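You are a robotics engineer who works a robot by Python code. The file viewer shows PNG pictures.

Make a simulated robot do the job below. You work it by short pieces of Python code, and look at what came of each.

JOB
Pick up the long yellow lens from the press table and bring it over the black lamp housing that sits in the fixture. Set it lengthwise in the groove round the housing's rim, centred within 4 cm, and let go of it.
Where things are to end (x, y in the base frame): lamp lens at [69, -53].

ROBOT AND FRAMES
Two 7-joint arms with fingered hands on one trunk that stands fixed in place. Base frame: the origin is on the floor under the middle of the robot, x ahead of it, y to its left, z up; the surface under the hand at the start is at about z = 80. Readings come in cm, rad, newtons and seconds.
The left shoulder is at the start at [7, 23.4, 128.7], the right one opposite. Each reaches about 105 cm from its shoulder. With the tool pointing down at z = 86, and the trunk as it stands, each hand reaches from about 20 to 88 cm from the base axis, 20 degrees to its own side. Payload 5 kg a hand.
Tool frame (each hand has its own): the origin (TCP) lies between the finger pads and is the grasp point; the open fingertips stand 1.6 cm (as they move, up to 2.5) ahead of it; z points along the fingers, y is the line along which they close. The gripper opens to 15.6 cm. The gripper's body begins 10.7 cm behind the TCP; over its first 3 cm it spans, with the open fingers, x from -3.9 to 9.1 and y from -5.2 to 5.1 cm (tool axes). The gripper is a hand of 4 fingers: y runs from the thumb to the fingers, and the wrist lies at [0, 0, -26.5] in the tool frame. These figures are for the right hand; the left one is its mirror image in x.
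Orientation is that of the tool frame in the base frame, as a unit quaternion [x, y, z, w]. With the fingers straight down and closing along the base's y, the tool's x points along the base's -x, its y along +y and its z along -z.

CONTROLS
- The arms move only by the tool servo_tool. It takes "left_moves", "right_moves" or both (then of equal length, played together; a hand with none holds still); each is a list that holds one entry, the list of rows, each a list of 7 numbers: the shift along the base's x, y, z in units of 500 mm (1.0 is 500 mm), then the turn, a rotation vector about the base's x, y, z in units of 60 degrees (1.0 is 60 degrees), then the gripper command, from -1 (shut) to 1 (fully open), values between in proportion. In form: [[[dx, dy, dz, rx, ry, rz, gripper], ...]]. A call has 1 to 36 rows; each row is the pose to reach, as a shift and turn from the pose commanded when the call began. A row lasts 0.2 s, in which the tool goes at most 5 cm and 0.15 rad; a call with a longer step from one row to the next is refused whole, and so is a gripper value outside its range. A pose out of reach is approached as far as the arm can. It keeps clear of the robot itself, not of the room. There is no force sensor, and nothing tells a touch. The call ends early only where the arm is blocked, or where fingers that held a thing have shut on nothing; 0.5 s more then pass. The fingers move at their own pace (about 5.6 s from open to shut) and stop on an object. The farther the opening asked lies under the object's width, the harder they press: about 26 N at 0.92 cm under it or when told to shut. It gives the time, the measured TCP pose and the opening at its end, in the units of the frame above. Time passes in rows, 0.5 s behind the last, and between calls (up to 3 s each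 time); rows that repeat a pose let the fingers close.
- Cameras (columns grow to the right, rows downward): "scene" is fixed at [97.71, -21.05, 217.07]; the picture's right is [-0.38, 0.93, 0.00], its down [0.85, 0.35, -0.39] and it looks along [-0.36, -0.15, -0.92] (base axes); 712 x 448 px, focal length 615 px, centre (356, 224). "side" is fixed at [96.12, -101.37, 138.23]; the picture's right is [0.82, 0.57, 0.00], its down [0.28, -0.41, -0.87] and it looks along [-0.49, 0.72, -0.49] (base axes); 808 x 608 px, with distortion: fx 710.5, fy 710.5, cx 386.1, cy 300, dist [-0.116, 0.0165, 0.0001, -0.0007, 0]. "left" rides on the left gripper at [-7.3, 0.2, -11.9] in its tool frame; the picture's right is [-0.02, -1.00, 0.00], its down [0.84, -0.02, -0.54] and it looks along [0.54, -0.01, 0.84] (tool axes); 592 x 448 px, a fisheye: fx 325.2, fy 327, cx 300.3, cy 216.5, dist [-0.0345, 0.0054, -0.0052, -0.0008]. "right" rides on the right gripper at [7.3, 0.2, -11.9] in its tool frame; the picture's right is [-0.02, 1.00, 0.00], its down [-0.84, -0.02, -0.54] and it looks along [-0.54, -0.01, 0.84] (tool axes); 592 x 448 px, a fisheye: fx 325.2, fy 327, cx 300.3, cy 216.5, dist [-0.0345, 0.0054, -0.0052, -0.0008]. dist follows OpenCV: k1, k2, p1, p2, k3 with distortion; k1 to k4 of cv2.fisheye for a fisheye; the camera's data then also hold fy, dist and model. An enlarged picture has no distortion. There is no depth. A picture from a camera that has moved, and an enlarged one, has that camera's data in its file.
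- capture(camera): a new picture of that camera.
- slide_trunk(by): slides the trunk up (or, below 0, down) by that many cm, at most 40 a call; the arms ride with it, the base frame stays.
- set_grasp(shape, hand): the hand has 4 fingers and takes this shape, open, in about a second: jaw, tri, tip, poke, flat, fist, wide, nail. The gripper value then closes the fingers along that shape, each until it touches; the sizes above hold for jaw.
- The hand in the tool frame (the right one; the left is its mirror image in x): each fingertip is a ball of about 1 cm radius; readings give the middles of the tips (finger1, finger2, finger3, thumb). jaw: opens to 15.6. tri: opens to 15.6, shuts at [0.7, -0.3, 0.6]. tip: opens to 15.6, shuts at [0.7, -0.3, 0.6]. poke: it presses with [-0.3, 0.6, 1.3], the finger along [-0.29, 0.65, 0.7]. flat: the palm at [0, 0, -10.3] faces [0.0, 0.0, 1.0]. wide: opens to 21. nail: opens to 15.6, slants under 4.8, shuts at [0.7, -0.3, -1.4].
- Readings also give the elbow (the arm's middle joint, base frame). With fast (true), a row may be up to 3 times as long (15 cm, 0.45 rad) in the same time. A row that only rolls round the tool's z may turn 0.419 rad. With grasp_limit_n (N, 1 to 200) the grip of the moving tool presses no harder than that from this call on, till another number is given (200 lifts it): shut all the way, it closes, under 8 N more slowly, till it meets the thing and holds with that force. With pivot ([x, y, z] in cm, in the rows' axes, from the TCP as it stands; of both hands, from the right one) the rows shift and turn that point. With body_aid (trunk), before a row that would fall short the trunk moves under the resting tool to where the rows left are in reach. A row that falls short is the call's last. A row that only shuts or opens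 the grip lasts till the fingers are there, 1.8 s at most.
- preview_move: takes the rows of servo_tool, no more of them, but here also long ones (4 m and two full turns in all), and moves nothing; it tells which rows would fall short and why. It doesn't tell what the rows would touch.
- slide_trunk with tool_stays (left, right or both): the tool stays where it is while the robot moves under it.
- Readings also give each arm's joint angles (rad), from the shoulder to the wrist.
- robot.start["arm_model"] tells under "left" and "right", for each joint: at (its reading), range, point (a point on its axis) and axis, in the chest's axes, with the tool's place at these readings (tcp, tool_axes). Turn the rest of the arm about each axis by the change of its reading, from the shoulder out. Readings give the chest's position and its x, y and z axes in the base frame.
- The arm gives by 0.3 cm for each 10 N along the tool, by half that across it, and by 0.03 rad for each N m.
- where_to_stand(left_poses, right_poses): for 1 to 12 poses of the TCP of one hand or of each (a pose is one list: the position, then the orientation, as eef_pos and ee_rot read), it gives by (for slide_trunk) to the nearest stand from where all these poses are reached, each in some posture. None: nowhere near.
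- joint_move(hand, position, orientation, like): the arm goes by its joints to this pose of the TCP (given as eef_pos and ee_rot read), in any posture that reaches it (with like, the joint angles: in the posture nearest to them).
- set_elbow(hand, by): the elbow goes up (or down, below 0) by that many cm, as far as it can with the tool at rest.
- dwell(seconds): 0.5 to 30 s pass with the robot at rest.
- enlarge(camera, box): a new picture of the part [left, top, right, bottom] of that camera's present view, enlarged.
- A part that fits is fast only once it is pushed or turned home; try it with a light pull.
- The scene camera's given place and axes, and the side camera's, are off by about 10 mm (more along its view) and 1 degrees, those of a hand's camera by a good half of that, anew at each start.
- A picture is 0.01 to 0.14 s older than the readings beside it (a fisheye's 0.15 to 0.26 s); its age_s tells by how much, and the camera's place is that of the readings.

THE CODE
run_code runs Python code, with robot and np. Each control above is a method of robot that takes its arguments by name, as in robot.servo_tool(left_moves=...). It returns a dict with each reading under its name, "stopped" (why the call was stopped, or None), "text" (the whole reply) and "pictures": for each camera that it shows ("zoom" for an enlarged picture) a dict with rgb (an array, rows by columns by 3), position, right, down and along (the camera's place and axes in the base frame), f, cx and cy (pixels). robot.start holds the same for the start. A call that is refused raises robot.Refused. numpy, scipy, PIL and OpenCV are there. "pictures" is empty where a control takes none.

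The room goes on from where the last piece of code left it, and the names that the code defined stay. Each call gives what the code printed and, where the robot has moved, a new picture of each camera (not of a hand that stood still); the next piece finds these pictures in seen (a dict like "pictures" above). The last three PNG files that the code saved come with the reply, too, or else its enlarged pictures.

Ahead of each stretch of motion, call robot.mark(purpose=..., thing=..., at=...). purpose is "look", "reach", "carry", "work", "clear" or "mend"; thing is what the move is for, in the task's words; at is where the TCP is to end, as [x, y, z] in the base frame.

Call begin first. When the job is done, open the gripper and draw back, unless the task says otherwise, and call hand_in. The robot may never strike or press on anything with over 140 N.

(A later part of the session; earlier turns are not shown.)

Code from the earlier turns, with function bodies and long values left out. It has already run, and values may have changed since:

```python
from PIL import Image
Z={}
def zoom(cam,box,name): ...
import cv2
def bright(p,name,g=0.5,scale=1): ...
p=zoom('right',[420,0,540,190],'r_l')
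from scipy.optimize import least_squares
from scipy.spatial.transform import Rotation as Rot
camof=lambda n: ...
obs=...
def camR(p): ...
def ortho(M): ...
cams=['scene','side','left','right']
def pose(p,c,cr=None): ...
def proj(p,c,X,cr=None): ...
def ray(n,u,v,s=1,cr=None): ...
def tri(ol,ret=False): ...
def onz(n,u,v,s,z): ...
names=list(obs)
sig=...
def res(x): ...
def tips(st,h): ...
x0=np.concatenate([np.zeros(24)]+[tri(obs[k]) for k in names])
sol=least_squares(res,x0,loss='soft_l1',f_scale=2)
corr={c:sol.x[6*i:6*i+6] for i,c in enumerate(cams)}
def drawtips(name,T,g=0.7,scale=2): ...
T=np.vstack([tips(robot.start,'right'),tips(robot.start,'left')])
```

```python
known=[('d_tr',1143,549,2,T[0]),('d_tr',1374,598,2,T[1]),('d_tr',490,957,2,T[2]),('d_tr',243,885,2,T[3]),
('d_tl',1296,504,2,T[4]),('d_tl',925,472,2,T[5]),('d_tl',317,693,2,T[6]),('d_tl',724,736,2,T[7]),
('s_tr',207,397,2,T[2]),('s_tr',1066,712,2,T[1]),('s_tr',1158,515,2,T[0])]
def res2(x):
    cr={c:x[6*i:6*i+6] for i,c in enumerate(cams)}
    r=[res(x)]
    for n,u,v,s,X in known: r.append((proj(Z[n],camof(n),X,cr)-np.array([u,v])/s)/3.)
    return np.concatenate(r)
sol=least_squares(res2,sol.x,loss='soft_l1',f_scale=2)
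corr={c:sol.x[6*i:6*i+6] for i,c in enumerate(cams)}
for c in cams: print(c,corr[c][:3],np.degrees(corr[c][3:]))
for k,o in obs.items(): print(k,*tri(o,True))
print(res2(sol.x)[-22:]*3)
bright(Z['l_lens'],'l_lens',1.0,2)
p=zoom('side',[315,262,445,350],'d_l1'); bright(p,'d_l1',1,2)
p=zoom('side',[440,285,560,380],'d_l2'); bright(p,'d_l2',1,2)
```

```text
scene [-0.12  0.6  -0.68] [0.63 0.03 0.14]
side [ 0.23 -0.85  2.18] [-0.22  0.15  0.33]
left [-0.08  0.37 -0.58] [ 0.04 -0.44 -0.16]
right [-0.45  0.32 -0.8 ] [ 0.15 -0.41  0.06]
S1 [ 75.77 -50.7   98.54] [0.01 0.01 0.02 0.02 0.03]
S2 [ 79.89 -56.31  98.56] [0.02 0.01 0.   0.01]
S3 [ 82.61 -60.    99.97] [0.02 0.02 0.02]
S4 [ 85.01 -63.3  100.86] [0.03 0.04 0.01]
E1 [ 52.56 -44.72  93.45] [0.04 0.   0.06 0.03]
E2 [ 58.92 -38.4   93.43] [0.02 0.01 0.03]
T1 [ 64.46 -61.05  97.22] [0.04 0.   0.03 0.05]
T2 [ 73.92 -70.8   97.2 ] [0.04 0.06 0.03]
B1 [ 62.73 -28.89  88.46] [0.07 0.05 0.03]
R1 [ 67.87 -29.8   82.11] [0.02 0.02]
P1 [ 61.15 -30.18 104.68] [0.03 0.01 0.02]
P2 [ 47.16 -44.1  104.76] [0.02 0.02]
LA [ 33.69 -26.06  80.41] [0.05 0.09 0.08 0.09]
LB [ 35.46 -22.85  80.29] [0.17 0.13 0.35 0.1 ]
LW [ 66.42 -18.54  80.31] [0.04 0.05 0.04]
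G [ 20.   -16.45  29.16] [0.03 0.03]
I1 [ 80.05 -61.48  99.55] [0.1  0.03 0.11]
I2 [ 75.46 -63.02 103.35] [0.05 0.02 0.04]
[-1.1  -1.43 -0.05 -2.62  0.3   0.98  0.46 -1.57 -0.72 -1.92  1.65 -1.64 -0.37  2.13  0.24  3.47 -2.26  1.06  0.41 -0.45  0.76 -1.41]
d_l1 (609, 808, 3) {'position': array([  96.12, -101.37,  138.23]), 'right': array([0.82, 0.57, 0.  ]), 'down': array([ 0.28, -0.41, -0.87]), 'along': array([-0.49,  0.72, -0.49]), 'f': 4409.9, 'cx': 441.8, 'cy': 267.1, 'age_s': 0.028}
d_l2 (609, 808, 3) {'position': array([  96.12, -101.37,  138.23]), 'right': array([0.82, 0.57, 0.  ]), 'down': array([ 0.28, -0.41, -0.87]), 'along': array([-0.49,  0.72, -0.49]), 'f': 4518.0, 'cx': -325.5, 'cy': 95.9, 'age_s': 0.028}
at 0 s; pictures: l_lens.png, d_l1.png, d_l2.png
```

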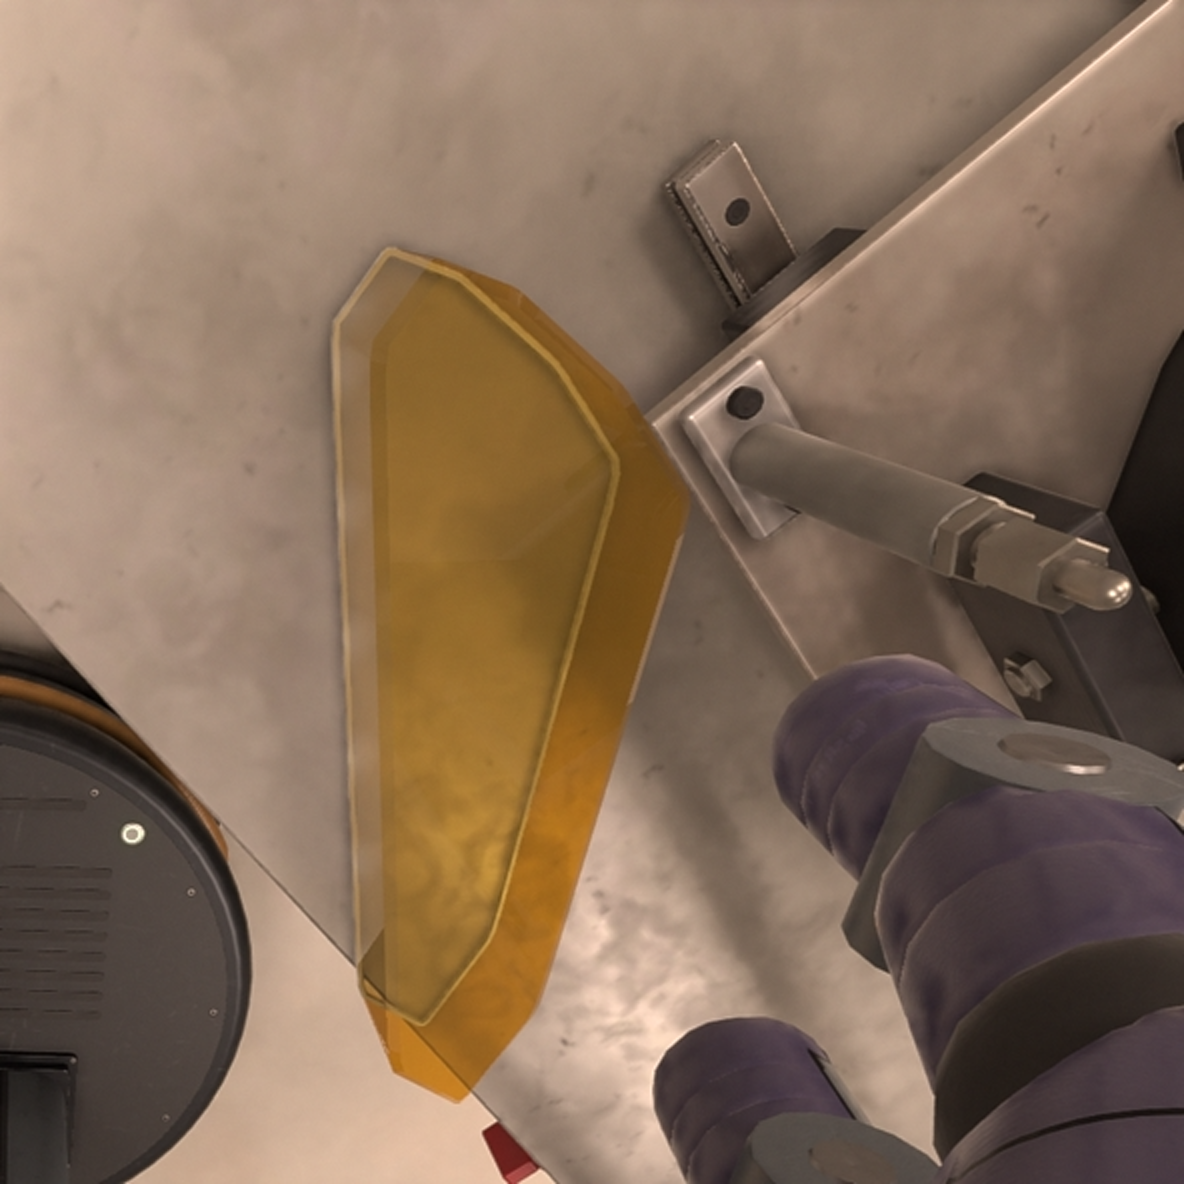

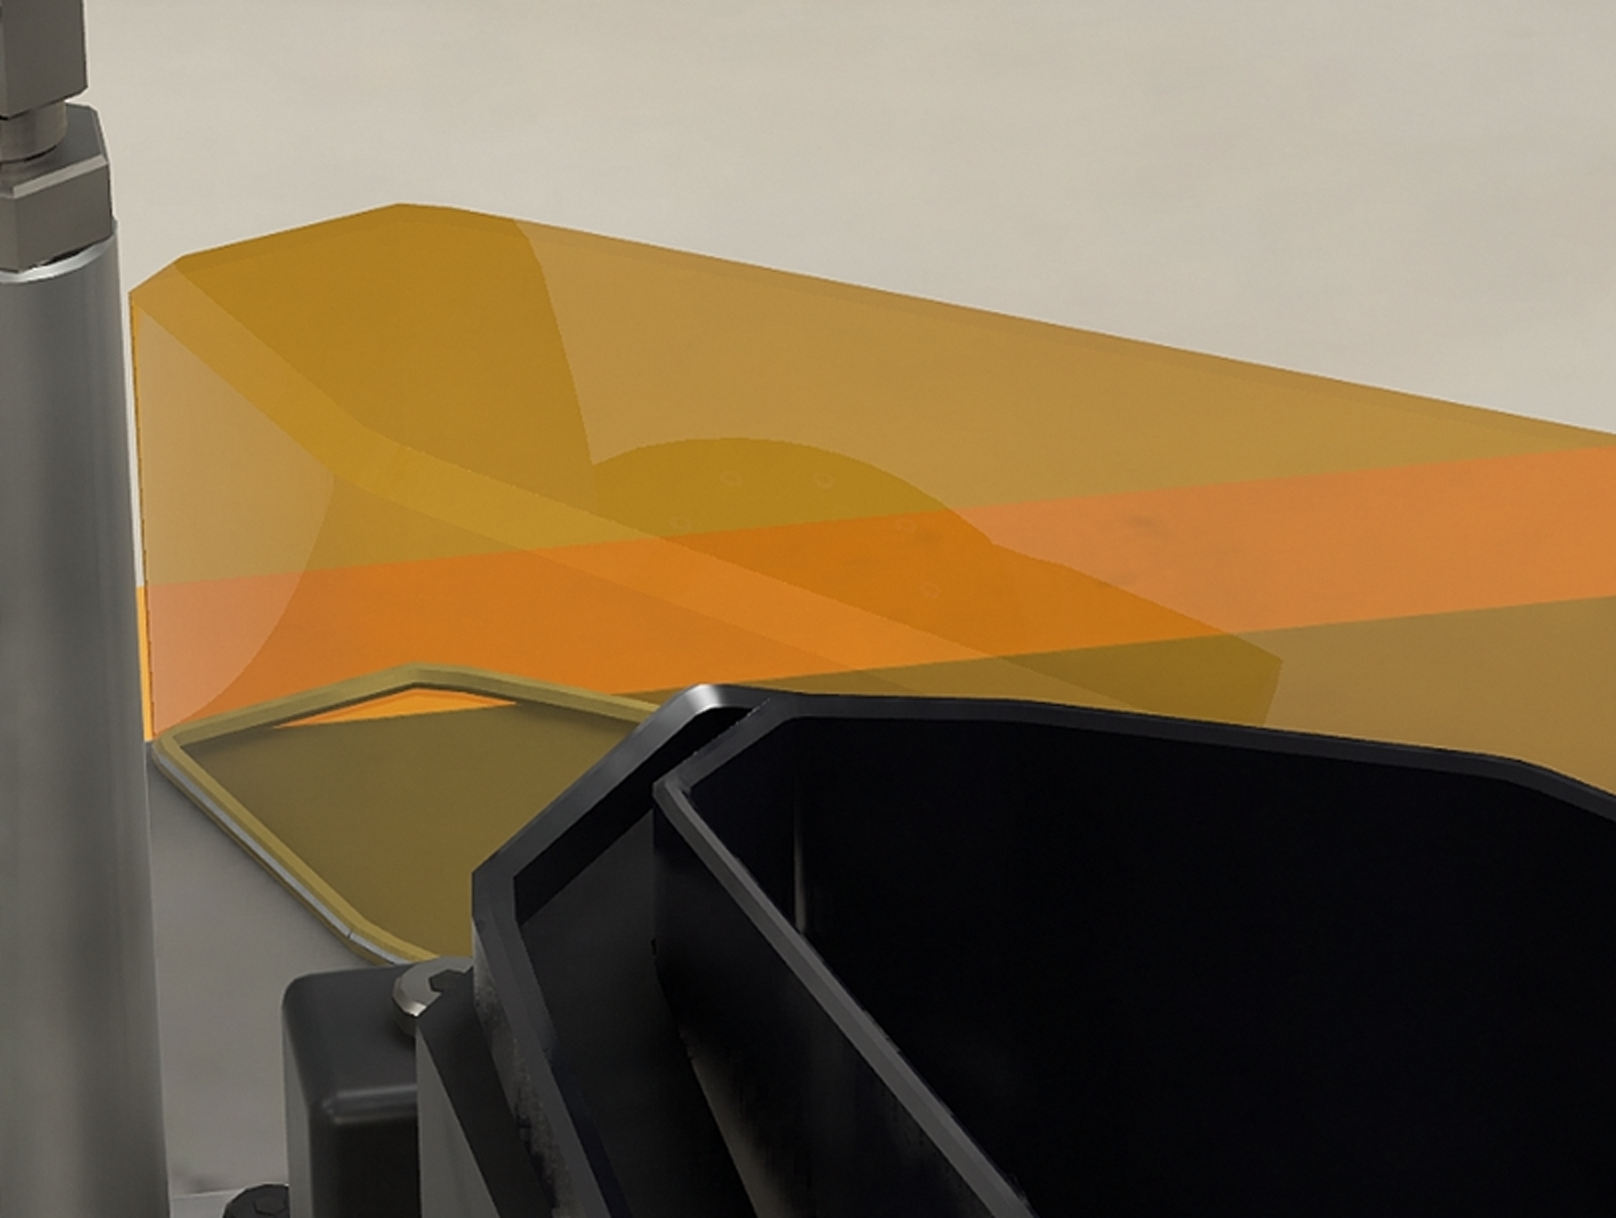

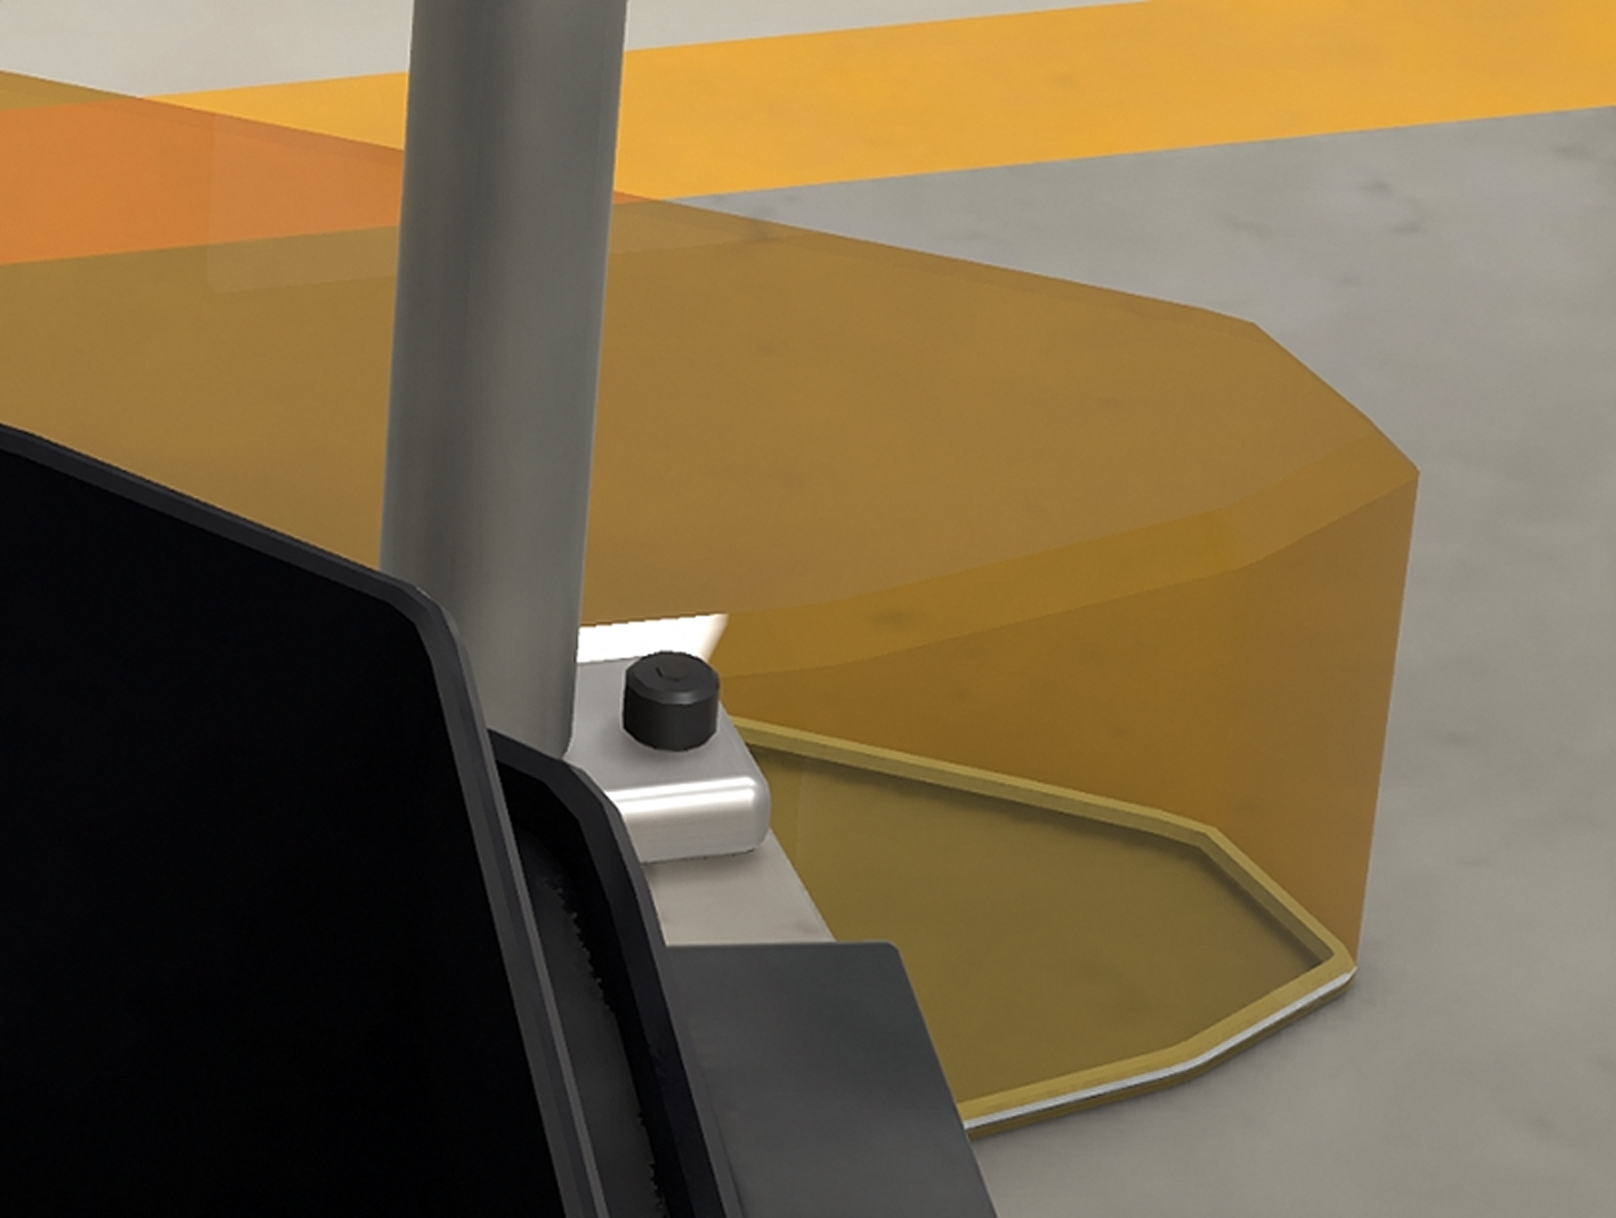

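```python
LR={'A':[('s_l1',840,208,2),('r_l',515,227,2),('l_lens',422,1022,2),('d_l1',165,748,2)],
'B':[('s_l1',953,320,2),('r_l',593,288,2),('l_lens',364,984,2),('d_l1',415,672,2)],
'C':[('s_l2',872,755,2),('l_lens',337,325,2),('d_l2',1205,838,2)],
'D':[('s_l2',768,828,2),('l_lens',390,251,2),('d_l2',1345,962,2)],
'E':[('s_l2',660,750,2),('l_lens',458,275,2),('d_l2',1190,1055,2)],
'F':[('s_l2',525,565,2),('l_lens',558,367,2)],
'H':[('s_l1',675,358,2),('r_l',392,418,2),('l_lens',492,938,2),('d_l1',360,930,2)]}
L={}
for k,o in LR.items(): L[k],e=tri(o,True); print('lens',k,L[k],e)
L['G']=onz('l_lens',616,462,2,80.35);print(L['G'])
LT={'A':[('d_l1',131,293,2),('s_l1',875,72,2),('r_l',665,163,2),('l_lens',460,1102,2)],
'B':[('d_l1',400,204,2),('s_l1',998,188,2),('r_l',754,240,2),('l_lens',395,1072,2)],
'C':[('d_l2',1253,322,2),('s_l2',905,692,2),('l_lens',372,345,2)],
'D':[('d_l2',1418,472,2),('s_l2',795,768,2),('l_lens',432,258,2)],
'E':[('d_l2',1245,567,2),('s_l2',682,680,2),('l_lens',518,288,2)],
'H':[('d_l1',345,482,2),('s_l1',690,240,2),('l_lens',535,1015,2)]}
for k,o in LT.items(): print('top',k,*tri(o,True))
HR={'A':[('s_h2',283,695,2),('d_h2',1080,972,2)],
'B':[('d_h2',590,815,2),('r_hous',183,872,2)],
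'C':[('s_h1',862,114,2),('r_hous',768,272,2),('d_h1',200,265,2)],
'D':[('s_h1',1010,158,2),('r_hous',908,272,2),('d_h1',335,145,2)],
'E':[('s_h1',1012,305,2),('r_hous',938,365,2)],
'F':[('s_h1',940,520,2),('r_hous',935,530,2)],
'G':[('s_h1',810,712,2),('d_h1',1228,415,2),('l_h',660,878,2)],
'H':[('d_h2',1220,490,2),('s_h2',570,745,2)]}
H={}
for k,o in HR.items(): H[k],e=tri(o,True); print('rim',k,H[k],e)
IW={'C':[('s_h1',858,162,2),('r_hous',797,350,2),('d_h1',315,208,2)],
'D':[('s_h1',940,187,2),('r_hous',868,342,2),('d_h1',385,155,2)],
'E':[('s_h1',940,280,2),('r_hous',890,405,2),('d_h1',540,157,2)],
'F':[('s_h1',862,462,2),('r_hous',890,570,2),('d_h1',855,195,2)],
'G':[('s_h1',748,622,2),('r_hous',856,690,2),('d_h1',1128,305,2)],
'H':obs['I1'],'B2':obs['I2'],
'A':[('s_h2',335,595,2),('d_h2',992,605,2)],
'B':[('s_h2',342,408,2),('d_h2',716,272,2),('r_hous',188,1015,2)],
'Afoot':[('s_h2',382,641,2),('d_h2',972,855,2)],
'Hfoot':[('s_h2',628,676,2),('d_h2',1080,488,2)],
'Cfoot':[('r_hous',785,315,2),('d_h1',305,315,2)]}
I={}
for k,o in IW.items(): I[k],e=tri(o,True); print('inner',k,I[k],e)
```

```text
lens A [ 33.74 -26.04  80.35] [0.02 0.08 0.04 0.07]
lens B [ 35.4  -22.9   80.29] [0.07 0.06 0.3  0.18]
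lens C [ 64.02 -17.02  80.35] [0.06 0.05 0.01]
lens D [ 66.37 -18.54  80.43] [0.02 0.02 0.01]
lens E [ 65.69 -21.17  80.43] [0.04 0.03 0.01]
lens F [ 62.94 -25.32  80.66] [0.15 0.15]
lens H [ 38.54 -28.31  80.47] [0.14 0.08 0.07 0.05]
[ 59.53 -28.57  80.35]
top A [ 33.59 -26.13  86.85] [0.05 0.02 0.06 0.01]
top B [ 35.23 -22.9   87.01] [0.09 0.   0.11 0.05]
top C [ 64.03 -16.93  87.  ] [0.2  0.25 0.09]
top D [ 66.48 -18.45  86.77] [0.04 0.09 0.07]
top E [ 65.7  -21.28  86.81] [0.   0.01 0.01]
top H [ 38.52 -28.4   86.82] [0.07 0.15 0.21]
rim A [ 83.08 -67.31  97.75] [0.05 0.05]
rim B [ 78.55 -68.24  97.74] [0. 0.]
rim C [ 55.88 -48.48  97.66] [0.07 0.15 0.14]
rim D [ 55.74 -44.98  97.85] [0.01 0.02 0.02]
rim E [ 58.78 -43.67  97.34] [0.02 0.02]
rim F [ 64.09 -43.13  97.71] [0.07 0.07]
rim G [ 69.16 -44.03  97.9 ] [0.15 0.19 0.21]
rim H [ 81.89 -61.71  98.15] [0.12 0.12]
inner C [ 57.44 -47.85  98.85] [0.01 0.02 0.02]
inner D [ 57.28 -45.99  98.71] [0.03 0.03 0.01]
inner E [ 59.23 -45.15  98.8 ] [0.11 0.11 0.09]
inner F [ 63.99 -44.87  99.74] [0.13 0.07 0.11]
inner G [ 68.27 -45.54  99.99] [0.06 0.02 0.07]
inner H [ 80.05 -61.48  99.55] [0.1  0.03 0.11]
inner B2 [ 75.46 -63.02 103.35] [0.05 0.02 0.04]
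inner A [ 81.44 -66.29 100.44] [0.01 0.01]
inner B [ 78.73 -66.73 103.37] [0.02 0.03 0.04]
inner Afoot [ 81.45 -66.26  97.23] [0.02 0.02]
inner Hfoot [ 80.29 -61.6   97.24] [0.01 0.01]
inner Cfoot [ 57.27 -47.93  97.17] [0.04 0.04]
at 0 s; pictures: none, as the robot has not moved
```

```python
order='ABCDEFGH'
LP=np.array([L[k][:2] for k in order])
# groove centre: between rim and inner wall
GC={k:(H[k][:2]+I[k][:2])/2 for k in 'CDEFG'}
GC['A']=(H['A'][:2]+I['Afoot'][:2])/2; GC['B']=(H['B'][:2]+I['B'][:2])/2; GC['H']=(H['H'][:2]+I['Hfoot'][:2])/2
GP=np.array([GC[k] for k in order])
def fit2(P,Q):
    p=P-P.mean(0);q=Q-Q.mean(0)
    a=np.arctan2((p[:,0]*q[:,1]-p[:,1]*q[:,0]).sum(),(p*q).sum())
    R=np.array([[np.cos(a),-np.sin(a)],[np.sin(a),np.cos(a)]]);t=Q.mean(0)-R@P.mean(0)
    return a,R,t
ang,R2,t2=fit2(LP,GP);print(np.degrees(ang),(LP@R2.T+t2-GP))
x,y=LP.T;x1,y1=np.roll(x,-1),np.roll(y,-1);cr_=x*y1-x1*y;A=cr_.sum()/2
ca=np.array([((x+x1)*cr_).sum(),((y+y1)*cr_).sum()])/(6*A)
ln=np.hypot(x1-x,y1-y);cw=((LP+np.roll(LP,-1,0))/2*ln[:,None]).sum(0)/ln.sum()
com=(abs(A)*ca+ln.sum()*7*cw)/(abs(A)+ln.sum()*7)
print('area c',ca,'wall c',cw,'com',com,'->',R2@ca+t2,R2@com+t2, 'vertex mean',GP.mean(0))
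pc,e=tri([('s_l2',497,412,2),('l_lens',650,420,2)],True);print('plate corner',pc,e)
print(onz('l_lens',812,672,2,pc[2]),onz('s_l2',312,0,2,pc[2]),onz('s_l1',0,462,2,pc[2]))
def Q(yaw): return (Rot.from_euler('z',yaw,degrees=True)*Rot.from_quat([0,1,0,0]))
g=np.array([51.3,-23.95]);gp=R2@g+t2;print(gp)
p0=np.array(robot.start['right_eef_pos'])
def row(p,yaw,gr,p0,y0): return [*((np.array(p)-p0)/50),0,0,(yaw-y0)/60,gr]
rows=[row([*g,112],5.4,.6,p0,0),row([*g,84.8],5.4,.6,p0,0),row([*g,113],5.4,.6,p0,0),row([*(g+gp)/2,113],70,.6,p0,0),row([*gp,113],132.7,.6,p0,0),row([*gp,102],132.7,.6,p0,0),row([*gp,118],132.7,.6,p0,0)]
r=robot.preview_move(right_moves=[rows]);print(r['text'])
print(robot.where_to_stand(right_poses=[[*g,84.8,*Q(5.4).as_quat()],[*g,113,*Q(5.4).as_quat()],[*gp,113,*Q(132.7).as_quat()],[*gp,102,*Q(132.7).as_quat()]])['text'])
```

```text
127.20430466725506 [[-0.05 -0.08]
 [ 0.08  0.05]
 [ 0.06 -0.04]
 [-0.    0.08]
 [ 0.02  0.04]
 [-0.05 -0.04]
 [-0.08 -0.01]
 [ 0.03 -0.01]]
area c [ 51.43 -23.74] wall c [ 50.71 -23.67] com [ 50.94 -23.69] -> [ 69.69 -54.17] [ 69.94 -54.58] vertex mean [ 68.37 -52.85]
plate corner [ 61.86 -26.73  86.59] [0.05 0.05]
[ 53.47 -35.18  86.59] [ 54.86 -33.58  86.59] [ 48.6  -39.88  86.59]
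[ 69.93 -54.14]
right hand would fall short: row 1, 2, 3, 4, 5 (row 1: joint 2, 6 at its end (1 is at the shoulder); short by 27.1 cm and 0.07 rad; another posture of the arm reaches the last pose; with body_aid the robot looks for a place from which the rows are in reach)
right fingertips at the last pose, as now bent (base frame): [[64.9, -61.6, 117.4], [61.9, -58.4, 117.4], [74.7, -46.6, 117.4], [77.7, -49.8, 117.4]]
by: 0.0
at 0 s; pictures: scene, side
```

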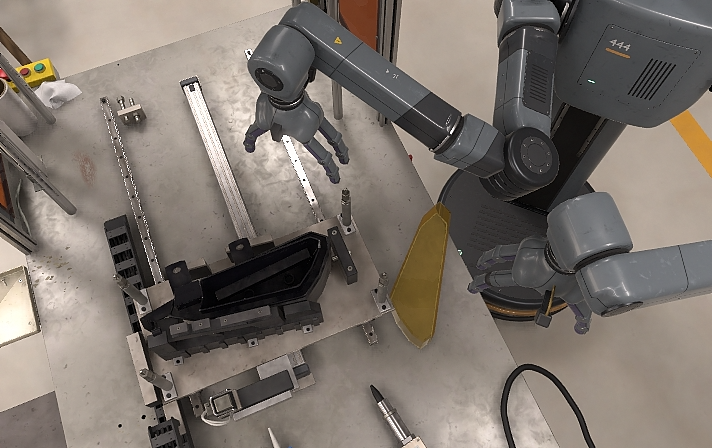

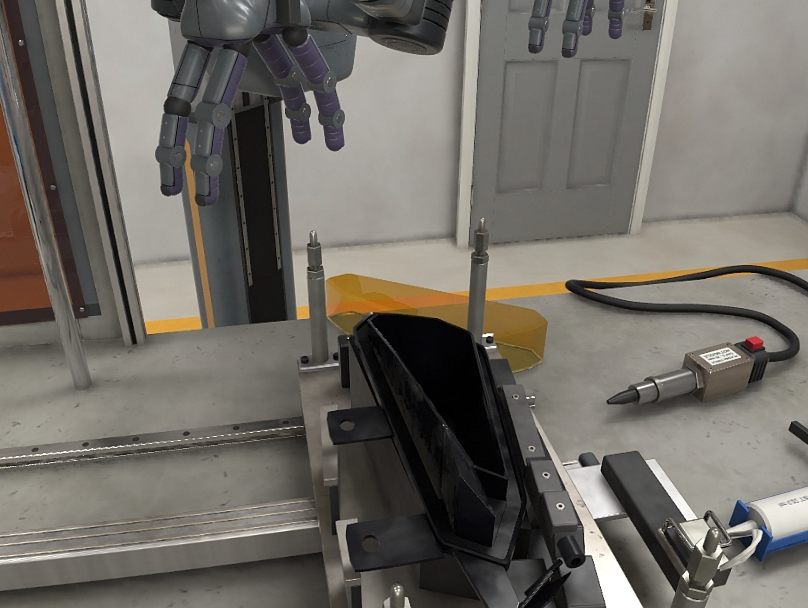

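```python
AM=robot.start['arm_model']
chest=np.array(robot.start['chest position'])
def fk(q,h='right',ch=None):
    m=AM[h];R=np.eye(3);t=np.zeros(3);pts=[]
    for i in range(7):
        p=np.array(m['point'][i]);a=np.array(m['axis'][i]);a=a/np.linalg.norm(a)
        pts.append(R@p+t)
        Ri=Rot.from_rotvec(a*(q[i]-m['at'][i])).as_matrix()
        t=R@(p-Ri@p)+t;R=R@Ri
    c=chest if ch is None else ch
    return R@np.array(m['tcp'])+t+c,R@ortho(np.array(m['tool_axes']).T),np.array(pts)+c
rng=np.array(AM['right']['range'])
q0=np.array(robot.start['right_joint angles'])
print(fk(q0))
def elbow_at(p,Rt,sw,ch=None):
    P=fk(q0,ch=ch)[2];S=P[1];l1=np.linalg.norm(P[3]-S);l2=np.linalg.norm(P[5]-P[3])
    W=np.array(p)+Rt.apply([0,0,-26.5]);d=np.linalg.norm(W-S);u=(W-S)/d
    a=(l1**2-l2**2+d*d)/(2*d);r=np.sqrt(max(l1*l1-a*a,0))
    up=np.array([0,0,1.])-u*u[2];up/=np.linalg.norm(up);out=np.cross(u,up)
    return S+a*u+r*(np.cos(np.radians(sw))*up+np.sin(np.radians(sw))*out)
def ik(p,Rt,sw,qi,ch=None):
    E=elbow_at(p,Rt,sw,ch)
    def f(q):
        t,R,P=fk(q,ch=ch)
        return np.r_[t-p,30*Rot.from_matrix(R@Rt.as_matrix().T).as_rotvec(),0.05*(P[3]-E)]
    s=least_squares(f,qi);return s.x,np.linalg.norm(s.fun[:6]),fk(s.x,ch=ch)[2][3]
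for nm,p,yaw in [('start',p0,0),('pre',[*g,108],5.4),('pre2',[*g,98],5.4),('grasp',[*g,84.8],5.4),('lift',[*g,113],5.4),('over',[*gp,113],132.7),('place',[*gp,102],132.7)]:
    print(nm);q=np.array([2.2,0,0,1.8,0,1.2,0.])
    qz=ik(np.array(p),Q(yaw),0,q)[0]
    for sgn in (-1,1):
        q=qz
        for sw in range(0,121,20):
            q,e,E=ik(np.array(p),Q(yaw),sgn*sw,q)
            print('  ',sgn*sw,q,round(e,2),E,'OK' if ((q>rng[:,0])&(q<rng[:,1])).all() else '-')
```

```text
[ 16.82, -19.94, 127.15],
       [ 40.95, -14.5 , 125.18],
       [ 43.49, -26.86, 131.04],
       [ 48.67, -53.26, 143.23],
       [ 48.67, -53.26, 137.73]]))
start
   0 [2.91 0.14 2.38 1.83 0.06 1.05 0.77] 0.0 [ 17.12 -30.64 161.59] OK
   -20 [ 2.73 -0.09  2.22  1.89  0.43  1.1   0.5 ] 0.0 [ 22.99 -22.91 160.  ] OK
   -40 [ 2.49 -0.28  2.03  1.94  0.74  1.23  0.28] 0.0 [ 28.98 -16.62 155.3 ] OK
   -60 [ 2.21 -0.4   1.78  1.96  1.    1.42  0.12] 0.0 [ 34.33 -12.58 148.03] -
   -80 [ 1.89 -0.45  1.5   1.98  1.22  1.65  0.01] 0.0 [ 38.38 -11.26 139.08] -
   -100 [ 1.57 -0.39  1.22  1.99  1.43  1.89 -0.05] 0.0 [ 40.62 -12.82 129.54] OK
   -120 [ 1.29 -0.26  0.98  1.99  1.64  2.15 -0.06] 0.0 [ 40.76 -17.08 120.57] -
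   0 [2.91 0.14 2.38 1.83 0.06 1.05 0.77] 0.0 [ 17.12 -30.64 161.59] OK
   20 [ 3.07  0.4   2.53  1.77 -0.32  1.1   1.05] 0.0 [ 12.08 -38.87 159.89] -
   40 [ 3.2   0.68  2.68  1.71 -0.67  1.23  1.29] 0.0 [  8.43 -46.6  155.16] -
   60 [ 3.32  0.96  2.81  1.67 -0.98  1.42  1.47] 0.0 [  6.59 -52.92 147.98] -
   80 [ 3.47  1.26  2.91  1.65 -1.26  1.65  1.58] 0.0 [  6.79 -57.1  139.2 ] -
   100 [ 4.48  1.54  2.13  1.65 -1.54  1.89  1.62] 0.0 [  9.01 -58.66 129.87] -
   120 [ 6.62  1.29  0.23  1.65 -1.83  2.15  1.59] 0.0 [ 12.98 -57.42 121.09] -
pre
   0 [ 2.91  0.02  3.3   2.13 -3.22  5.5  -1.46] 0.0 [ 18.3  -23.6  161.98] -
   -20 [ 2.88 -0.31  3.16  2.05 -2.75  5.43 -1.83] 0.0 [ 18.91 -12.83 160.02] -
   -40 [ 2.79 -0.62  2.95  1.99 -2.35  5.26 -2.13] 0.0 [ 19.9   -3.41 154.56] -
   -60 [ 2.59 -0.92  2.64  1.96 -2.04  5.03 -2.31] 0.0 [ 21.18   3.57 146.26] -
   -80 [ 2.11 -1.14  2.04  1.94 -1.78  4.77 -2.41] 0.0 [ 22.62   7.26 136.11] -
   -100 [ 1.3  -1.14  1.13  1.94 -1.54  4.49 -2.43] 0.0 [ 24.07   7.24 125.31] -
   -120 [ 0.82 -0.92  0.53  1.95 -1.27  4.21 -2.38] 0.0 [ 25.36   3.51 115.15] -
   0 [ 2.91  0.02  3.3   2.13 -3.22  5.5  -1.46] 0.0 [ 18.3  -23.6  161.98] -
   20 [ 2.9   0.34  3.4   2.2  -3.67  5.43 -1.11] 0.0 [ 18.21 -34.44 160.16] -
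   40 [ 2.83  0.66  3.52  2.24 -4.02  5.26 -0.87] 0.0 [ 18.69 -44.03 154.73] -
   60 [ 2.65  0.96  3.74  2.26 -4.28  5.03 -0.72] 0.0 [ 19.66 -51.17 146.36] -
   80 [ 2.15  1.19  4.27  2.27 -4.49  4.77 -0.64] 0.0 [ 20.96 -54.98 136.06] -
   100 [ 1.25  1.19  5.2   2.28 -4.68  4.49 -0.6 ] 0.0 [ 22.41 -55.01 125.09] -
   120 [ 0.76  0.96  5.73  2.27 -4.88  4.22 -0.62] 0.0 [ 23.83 -51.24 114.79] -
pre2
   0 [ 2.69 -0.01  2.96  2.15  0.17  0.55  1.18] 0.0 [ 25.29 -23.65 158.73] -
   -20 [ 2.67 -0.33  2.88  2.23  0.73  0.64  0.76] 0.0 [ 24.99 -12.77 156.96] -
   -40 [ 2.6  -0.65  2.77  2.27  1.11  0.84  0.53] 0.0 [ 24.48  -3.15 151.51] -
   -60 [ 2.41 -0.95  2.56  2.28  1.36  1.1   0.43] 0.0 [ 23.74   3.99 143.08] -
   -80 [ 1.92 -1.17  2.04  2.28  1.57  1.37  0.4 ] 0.0 [ 22.81   7.8  132.71] -
   -100 [ 1.05 -1.18  1.15  2.28  1.75  1.65  0.42] 0.0 [ 21.8    7.81 121.67] -
   -120 [ 0.55 -0.95  0.62  2.27  1.96  1.92  0.49] 0.0 [ 20.83   4.02 111.3 ] -
   0 [ 2.69 -0.01  2.96  2.15  0.17  0.55  1.18] 0.0 [ 25.29 -23.65 158.73] -
   20 [ 2.66  0.31  3.11  2.05 -0.45  0.64  1.67] 0.0 [ 25.28 -34.44 156.67] -
   40 [ 2.58  0.64  3.32  1.98 -0.92  0.84  2.  ] 0.0 [ 24.85 -43.88 151.12] -
   60 [ 2.39  0.94  3.64  1.95 -1.25  1.1   2.16] 0.0 [ 24.07 -50.88 142.76] -
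   80 [ 1.9   1.17  4.25  1.95 -1.51  1.37  2.22] 0.0 [ 23.11 -54.59 132.53] -
   100 [ 1.05  1.16  5.21  1.95 -1.75  1.65  2.2 ] 0.0 [ 22.1  -54.59 121.66] -
   120 [ 0.56  0.94  5.81  1.96 -2.01  1.92  2.11] 0.0 [ 21.16 -50.86 111.43] -
grasp
   0 [ 2.35 -0.01  2.98  2.09  0.42  0.29  0.97] 0.0 [ 34.29 -23.75 150.91] -
   -20 [ 2.33 -0.32  2.92  2.17  1.15  0.42  0.44] 0.0 [ 33.56 -13.19 149.39] -
   -40 [ 2.25 -0.62  2.79  2.18  1.46  0.66  0.31] 0.0 [ 31.68  -3.87 144.43] -
   -60 [ 2.05 -0.91  2.55  2.18  1.66  0.93  0.31] 0.0 [ 28.77   3.06 136.77] -
   -80 [ 1.59 -1.11  2.04  2.18  1.84  1.2   0.36] 0.0 [ 25.16   6.76 127.37] -
   -100 [ 0.85 -1.12  1.26  2.17  2.01  1.46  0.45] 0.0 [ 21.28   6.8  117.37] -
   -120 [ 0.37 -0.92  0.73  2.15  2.21  1.7   0.58] 0.0 [ 17.63   3.15 107.97] -
   0 [ 2.35 -0.01  2.98  2.09  0.42  0.29  0.97] 0.0 [ 34.29 -23.75 150.91] -
   20 [ 2.32  0.31  3.14  1.93 -0.54  0.41  1.75] 0.0 [ 33.82 -34.16 148.82] -
   40 [ 2.23  0.62  3.4   1.87 -1.1   0.66  2.12] 0.0 [ 31.93 -43.26 143.75] -
   60 [ 2.02  0.91  3.75  1.85 -1.43  0.93  2.24] 0.0 [ 28.96 -50.   136.19] -
   80 [ 1.55  1.11  4.34  1.85 -1.69  1.2   2.24] 0.0 [ 25.31 -53.57 126.95] -
   100 [ 0.82  1.11  5.19  1.86 -1.93  1.46  2.17] 0.0 [ 21.45 -53.55 117.13] -
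   120 [ 0.36  0.9   5.77  1.88 -2.19  1.7   2.04] 0.0 [ 17.83 -49.93 107.89] -
lift
   0 [ 3.    0.02  3.3   2.09 -3.19  5.37 -1.48] 0.0 [ 15.27 -23.56 162.86] -
   -20 [ 2.97 -0.3   3.15  2.02 -2.78  5.32 -1.82] 0.0 [ 16.06 -12.9  160.98] -
   -40 [ 2.88 -0.62  2.94  1.97 -2.41  5.16 -2.09] 0.0 [ 17.62  -3.57 155.7 ] -
   -60 [ 2.68 -0.91  2.62  1.93 -2.11  4.95 -2.28] 0.0 [ 19.77   3.32 147.66] -
   -80 [ 2.2  -1.12  2.04  1.92 -1.85  4.69 -2.4 ] 0.0 [ 22.28   6.96 137.81] -
   -100 [ 1.43 -1.12  1.16  1.91 -1.61  4.42 -2.44] 0.0 [ 24.88   6.93 127.34] -
   -120 [ 0.95 -0.91  0.57  1.91 -1.35  4.15 -2.41] 0.0 [ 27.25   3.22 117.49] -
   0 [ 3.    0.02  3.3   2.09 -3.19  5.37 -1.48] 0.0 [ 15.27 -23.56 162.86] -
   20 [ 2.98  0.34  3.42  2.16 -3.59  5.32 -1.16] 0.0 [ 15.4  -34.3  161.07] -
   40 [ 2.91  0.65  3.55  2.2  -3.92  5.16 -0.92] 0.0 [ 16.46 -43.8  155.79] -
   60 [ 2.73  0.95  3.78  2.23 -4.18  4.95 -0.75] 0.0 [ 18.31 -50.88 147.66] -
   80 [ 2.24  1.17  4.31  2.24 -4.39  4.69 -0.65] 0.0 [ 20.69 -54.68 137.67] -
   100 [ 1.38  1.17  5.2   2.25 -4.57  4.42 -0.59] 0.0 [ 23.28 -54.72 127.02] -
   120 [ 0.89  0.95  5.73  2.25 -4.76  4.15 -0.58] 0.0 [ 25.78 -51.   117.02] -
over
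   0 [ 2.36  0.35  3.03  1.07 -3.31  5.03  2.12] 0.0 [ 32.37 -35.85 149.71] -
   -20 [ 2.28  0.18  2.76  1.   -2.96  5.    1.96] 0.0 [ 35.07 -30.97 148.56] -
   -40 [ 2.15  0.04  2.45  0.94 -2.59  4.92  1.81] 0.0 [ 37.68 -26.92 145.63] -
   -60 [ 1.99 -0.06  2.1   0.89 -2.21  4.8   1.71] 0.01 [ 39.88 -24.14 141.33] -
   -80 [ 1.8  -0.11  1.72  0.86 -1.82  4.65  1.65] 0.01 [ 41.44 -22.88 136.16] -
   -100 [ 1.61 -0.1   1.32  0.86 -1.43  4.49  1.64] 0.01 [ 42.21 -23.27 130.7 ] -
   -120 [ 1.43 -0.02  0.93  0.88 -1.02  4.34  1.69] 0.01 [ 42.1  -25.24 125.52] -
   0 [ 2.36  0.35  3.03  1.07 -3.31  5.03  2.12] 0.0 [ 32.37 -35.85 149.71] -
   20 [ 2.4   0.54  3.28  1.13 -3.65  5.    2.28] 0.0 [ 29.9  -41.   148.88] -
   40 [ 2.38  0.72  3.54  1.18 -3.95  4.92  2.41] 0.0 [ 27.97 -45.75 146.11] -
   60 [ 2.26  0.89  3.87  1.21 -4.24  4.8   2.51] 0.0 [ 26.86 -49.48 141.71] -
   80 [ 2.    1.02  4.33  1.23 -4.5   4.65  2.57] 0.0 [ 26.69 -51.7  136.25] -
   100 [ 1.63  1.04  4.88  1.23 -4.76  4.49  2.59] 0.0 [ 27.5  -52.12 130.41] -
   120 [ 1.32  0.96  5.38  1.22 -5.03  4.34  2.56] 0.0 [ 29.17 -50.66 124.93] -
place
   0 [ 2.23  0.39  3.06  1.13 -3.34  5.21  2.13] 0.0 [ 34.58 -36.93 145.94] -
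   -20 [ 2.15  0.21  2.8   1.05 -2.95  5.18  1.95] 0.0 [ 37.26 -31.71 144.7 ] -
   -40 [ 2.03  0.05  2.5   0.99 -2.55  5.09  1.79] 0.0 [ 39.57 -27.23 141.57] -
   -60 [ 1.86 -0.06  2.15  0.94 -2.15  4.96  1.68] 0.01 [ 41.25 -23.96 136.97] -
   -80 [ 1.67 -0.13  1.77  0.91 -1.76  4.8   1.63] 0.01 [ 42.13 -22.24 131.45] -
   -100 [ 1.47 -0.13  1.37  0.91 -1.38  4.63  1.63] 0.01 [ 42.13 -22.24 125.61] -
   -120 [ 1.28 -0.06  0.99  0.94 -0.99  4.47  1.68] 0.0 [ 41.24 -23.94 120.09] -
   0 [ 2.23  0.39  3.06  1.13 -3.34  5.21  2.13] 0.0 [ 34.58 -36.93 145.94] -
   20 [ 2.27  0.58  3.31  1.19 -3.7   5.18  2.31] 0.0 [ 31.85 -42.28 145.07] -
   40 [ 2.23  0.78  3.57  1.24 -4.03  5.09  2.45] 0.0 [ 29.43 -47.08 142.12] -
   60 [ 2.08  0.95  3.92  1.27 -4.32  4.96  2.55] 0.0 [ 27.61 -50.68 137.44] -
   80 [ 1.77  1.06  4.42  1.28 -4.58  4.8   2.59] 0.0 [ 26.64 -52.61 131.64] -
   100 [ 1.36  1.06  5.01  1.28 -4.84  4.63  2.59] 0.0 [ 26.63 -52.61 125.43] -
   120 [ 1.06  0.95  5.51  1.27 -5.11  4.47  2.55] 0.0 [ 27.59 -50.68 119.62] -
at 0 s; pictures: none, as the robot has not moved
```

```python
p=zoom('scene',[290,0,470,170],'s_fr'); bright(p,'s_fr',0.7,2)
p=zoom('side',[0,0,330,420],'d_fr'); bright(p,'d_fr',0.8,2)
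p=zoom('scene',[0,20,200,280],'s_fr2'); bright(p,'s_fr2',0.7,2)
```

```text
s_fr (448, 712, 3) {'position': array([ 97.71, -21.05, 217.07]), 'right': array([-0.38,  0.93,  0.  ]), 'down': array([ 0.85,  0.35, -0.39]), 'along': array([-0.36, -0.15, -0.92]), 'f': 1621.9, 'cx': 292.8, 'cy': 590.3, 'age_s': 0.03}
d_fr (609, 808, 3) {'position': array([  96.12, -101.37,  138.23]), 'right': array([0.82, 0.57, 0.  ]), 'down': array([ 0.28, -0.41, -0.87]), 'along': array([-0.49,  0.72, -0.49]), 'f': 978.0, 'cx': 627.5, 'cy': 437.5, 'age_s': 0.028}
s_fr2 (448, 712, 3) {'position': array([ 97.71, -21.05, 217.07]), 'right': array([-0.38,  0.93,  0.  ]), 'down': array([ 0.85,  0.35, -0.39]), 'along': array([-0.36, -0.15, -0.92]), 'f': 1060.4, 'cx': 613.4, 'cy': 351.5, 'age_s': 0.03}
at 0 s; pictures: s_fr.png, d_fr.png, s_fr2.png
```

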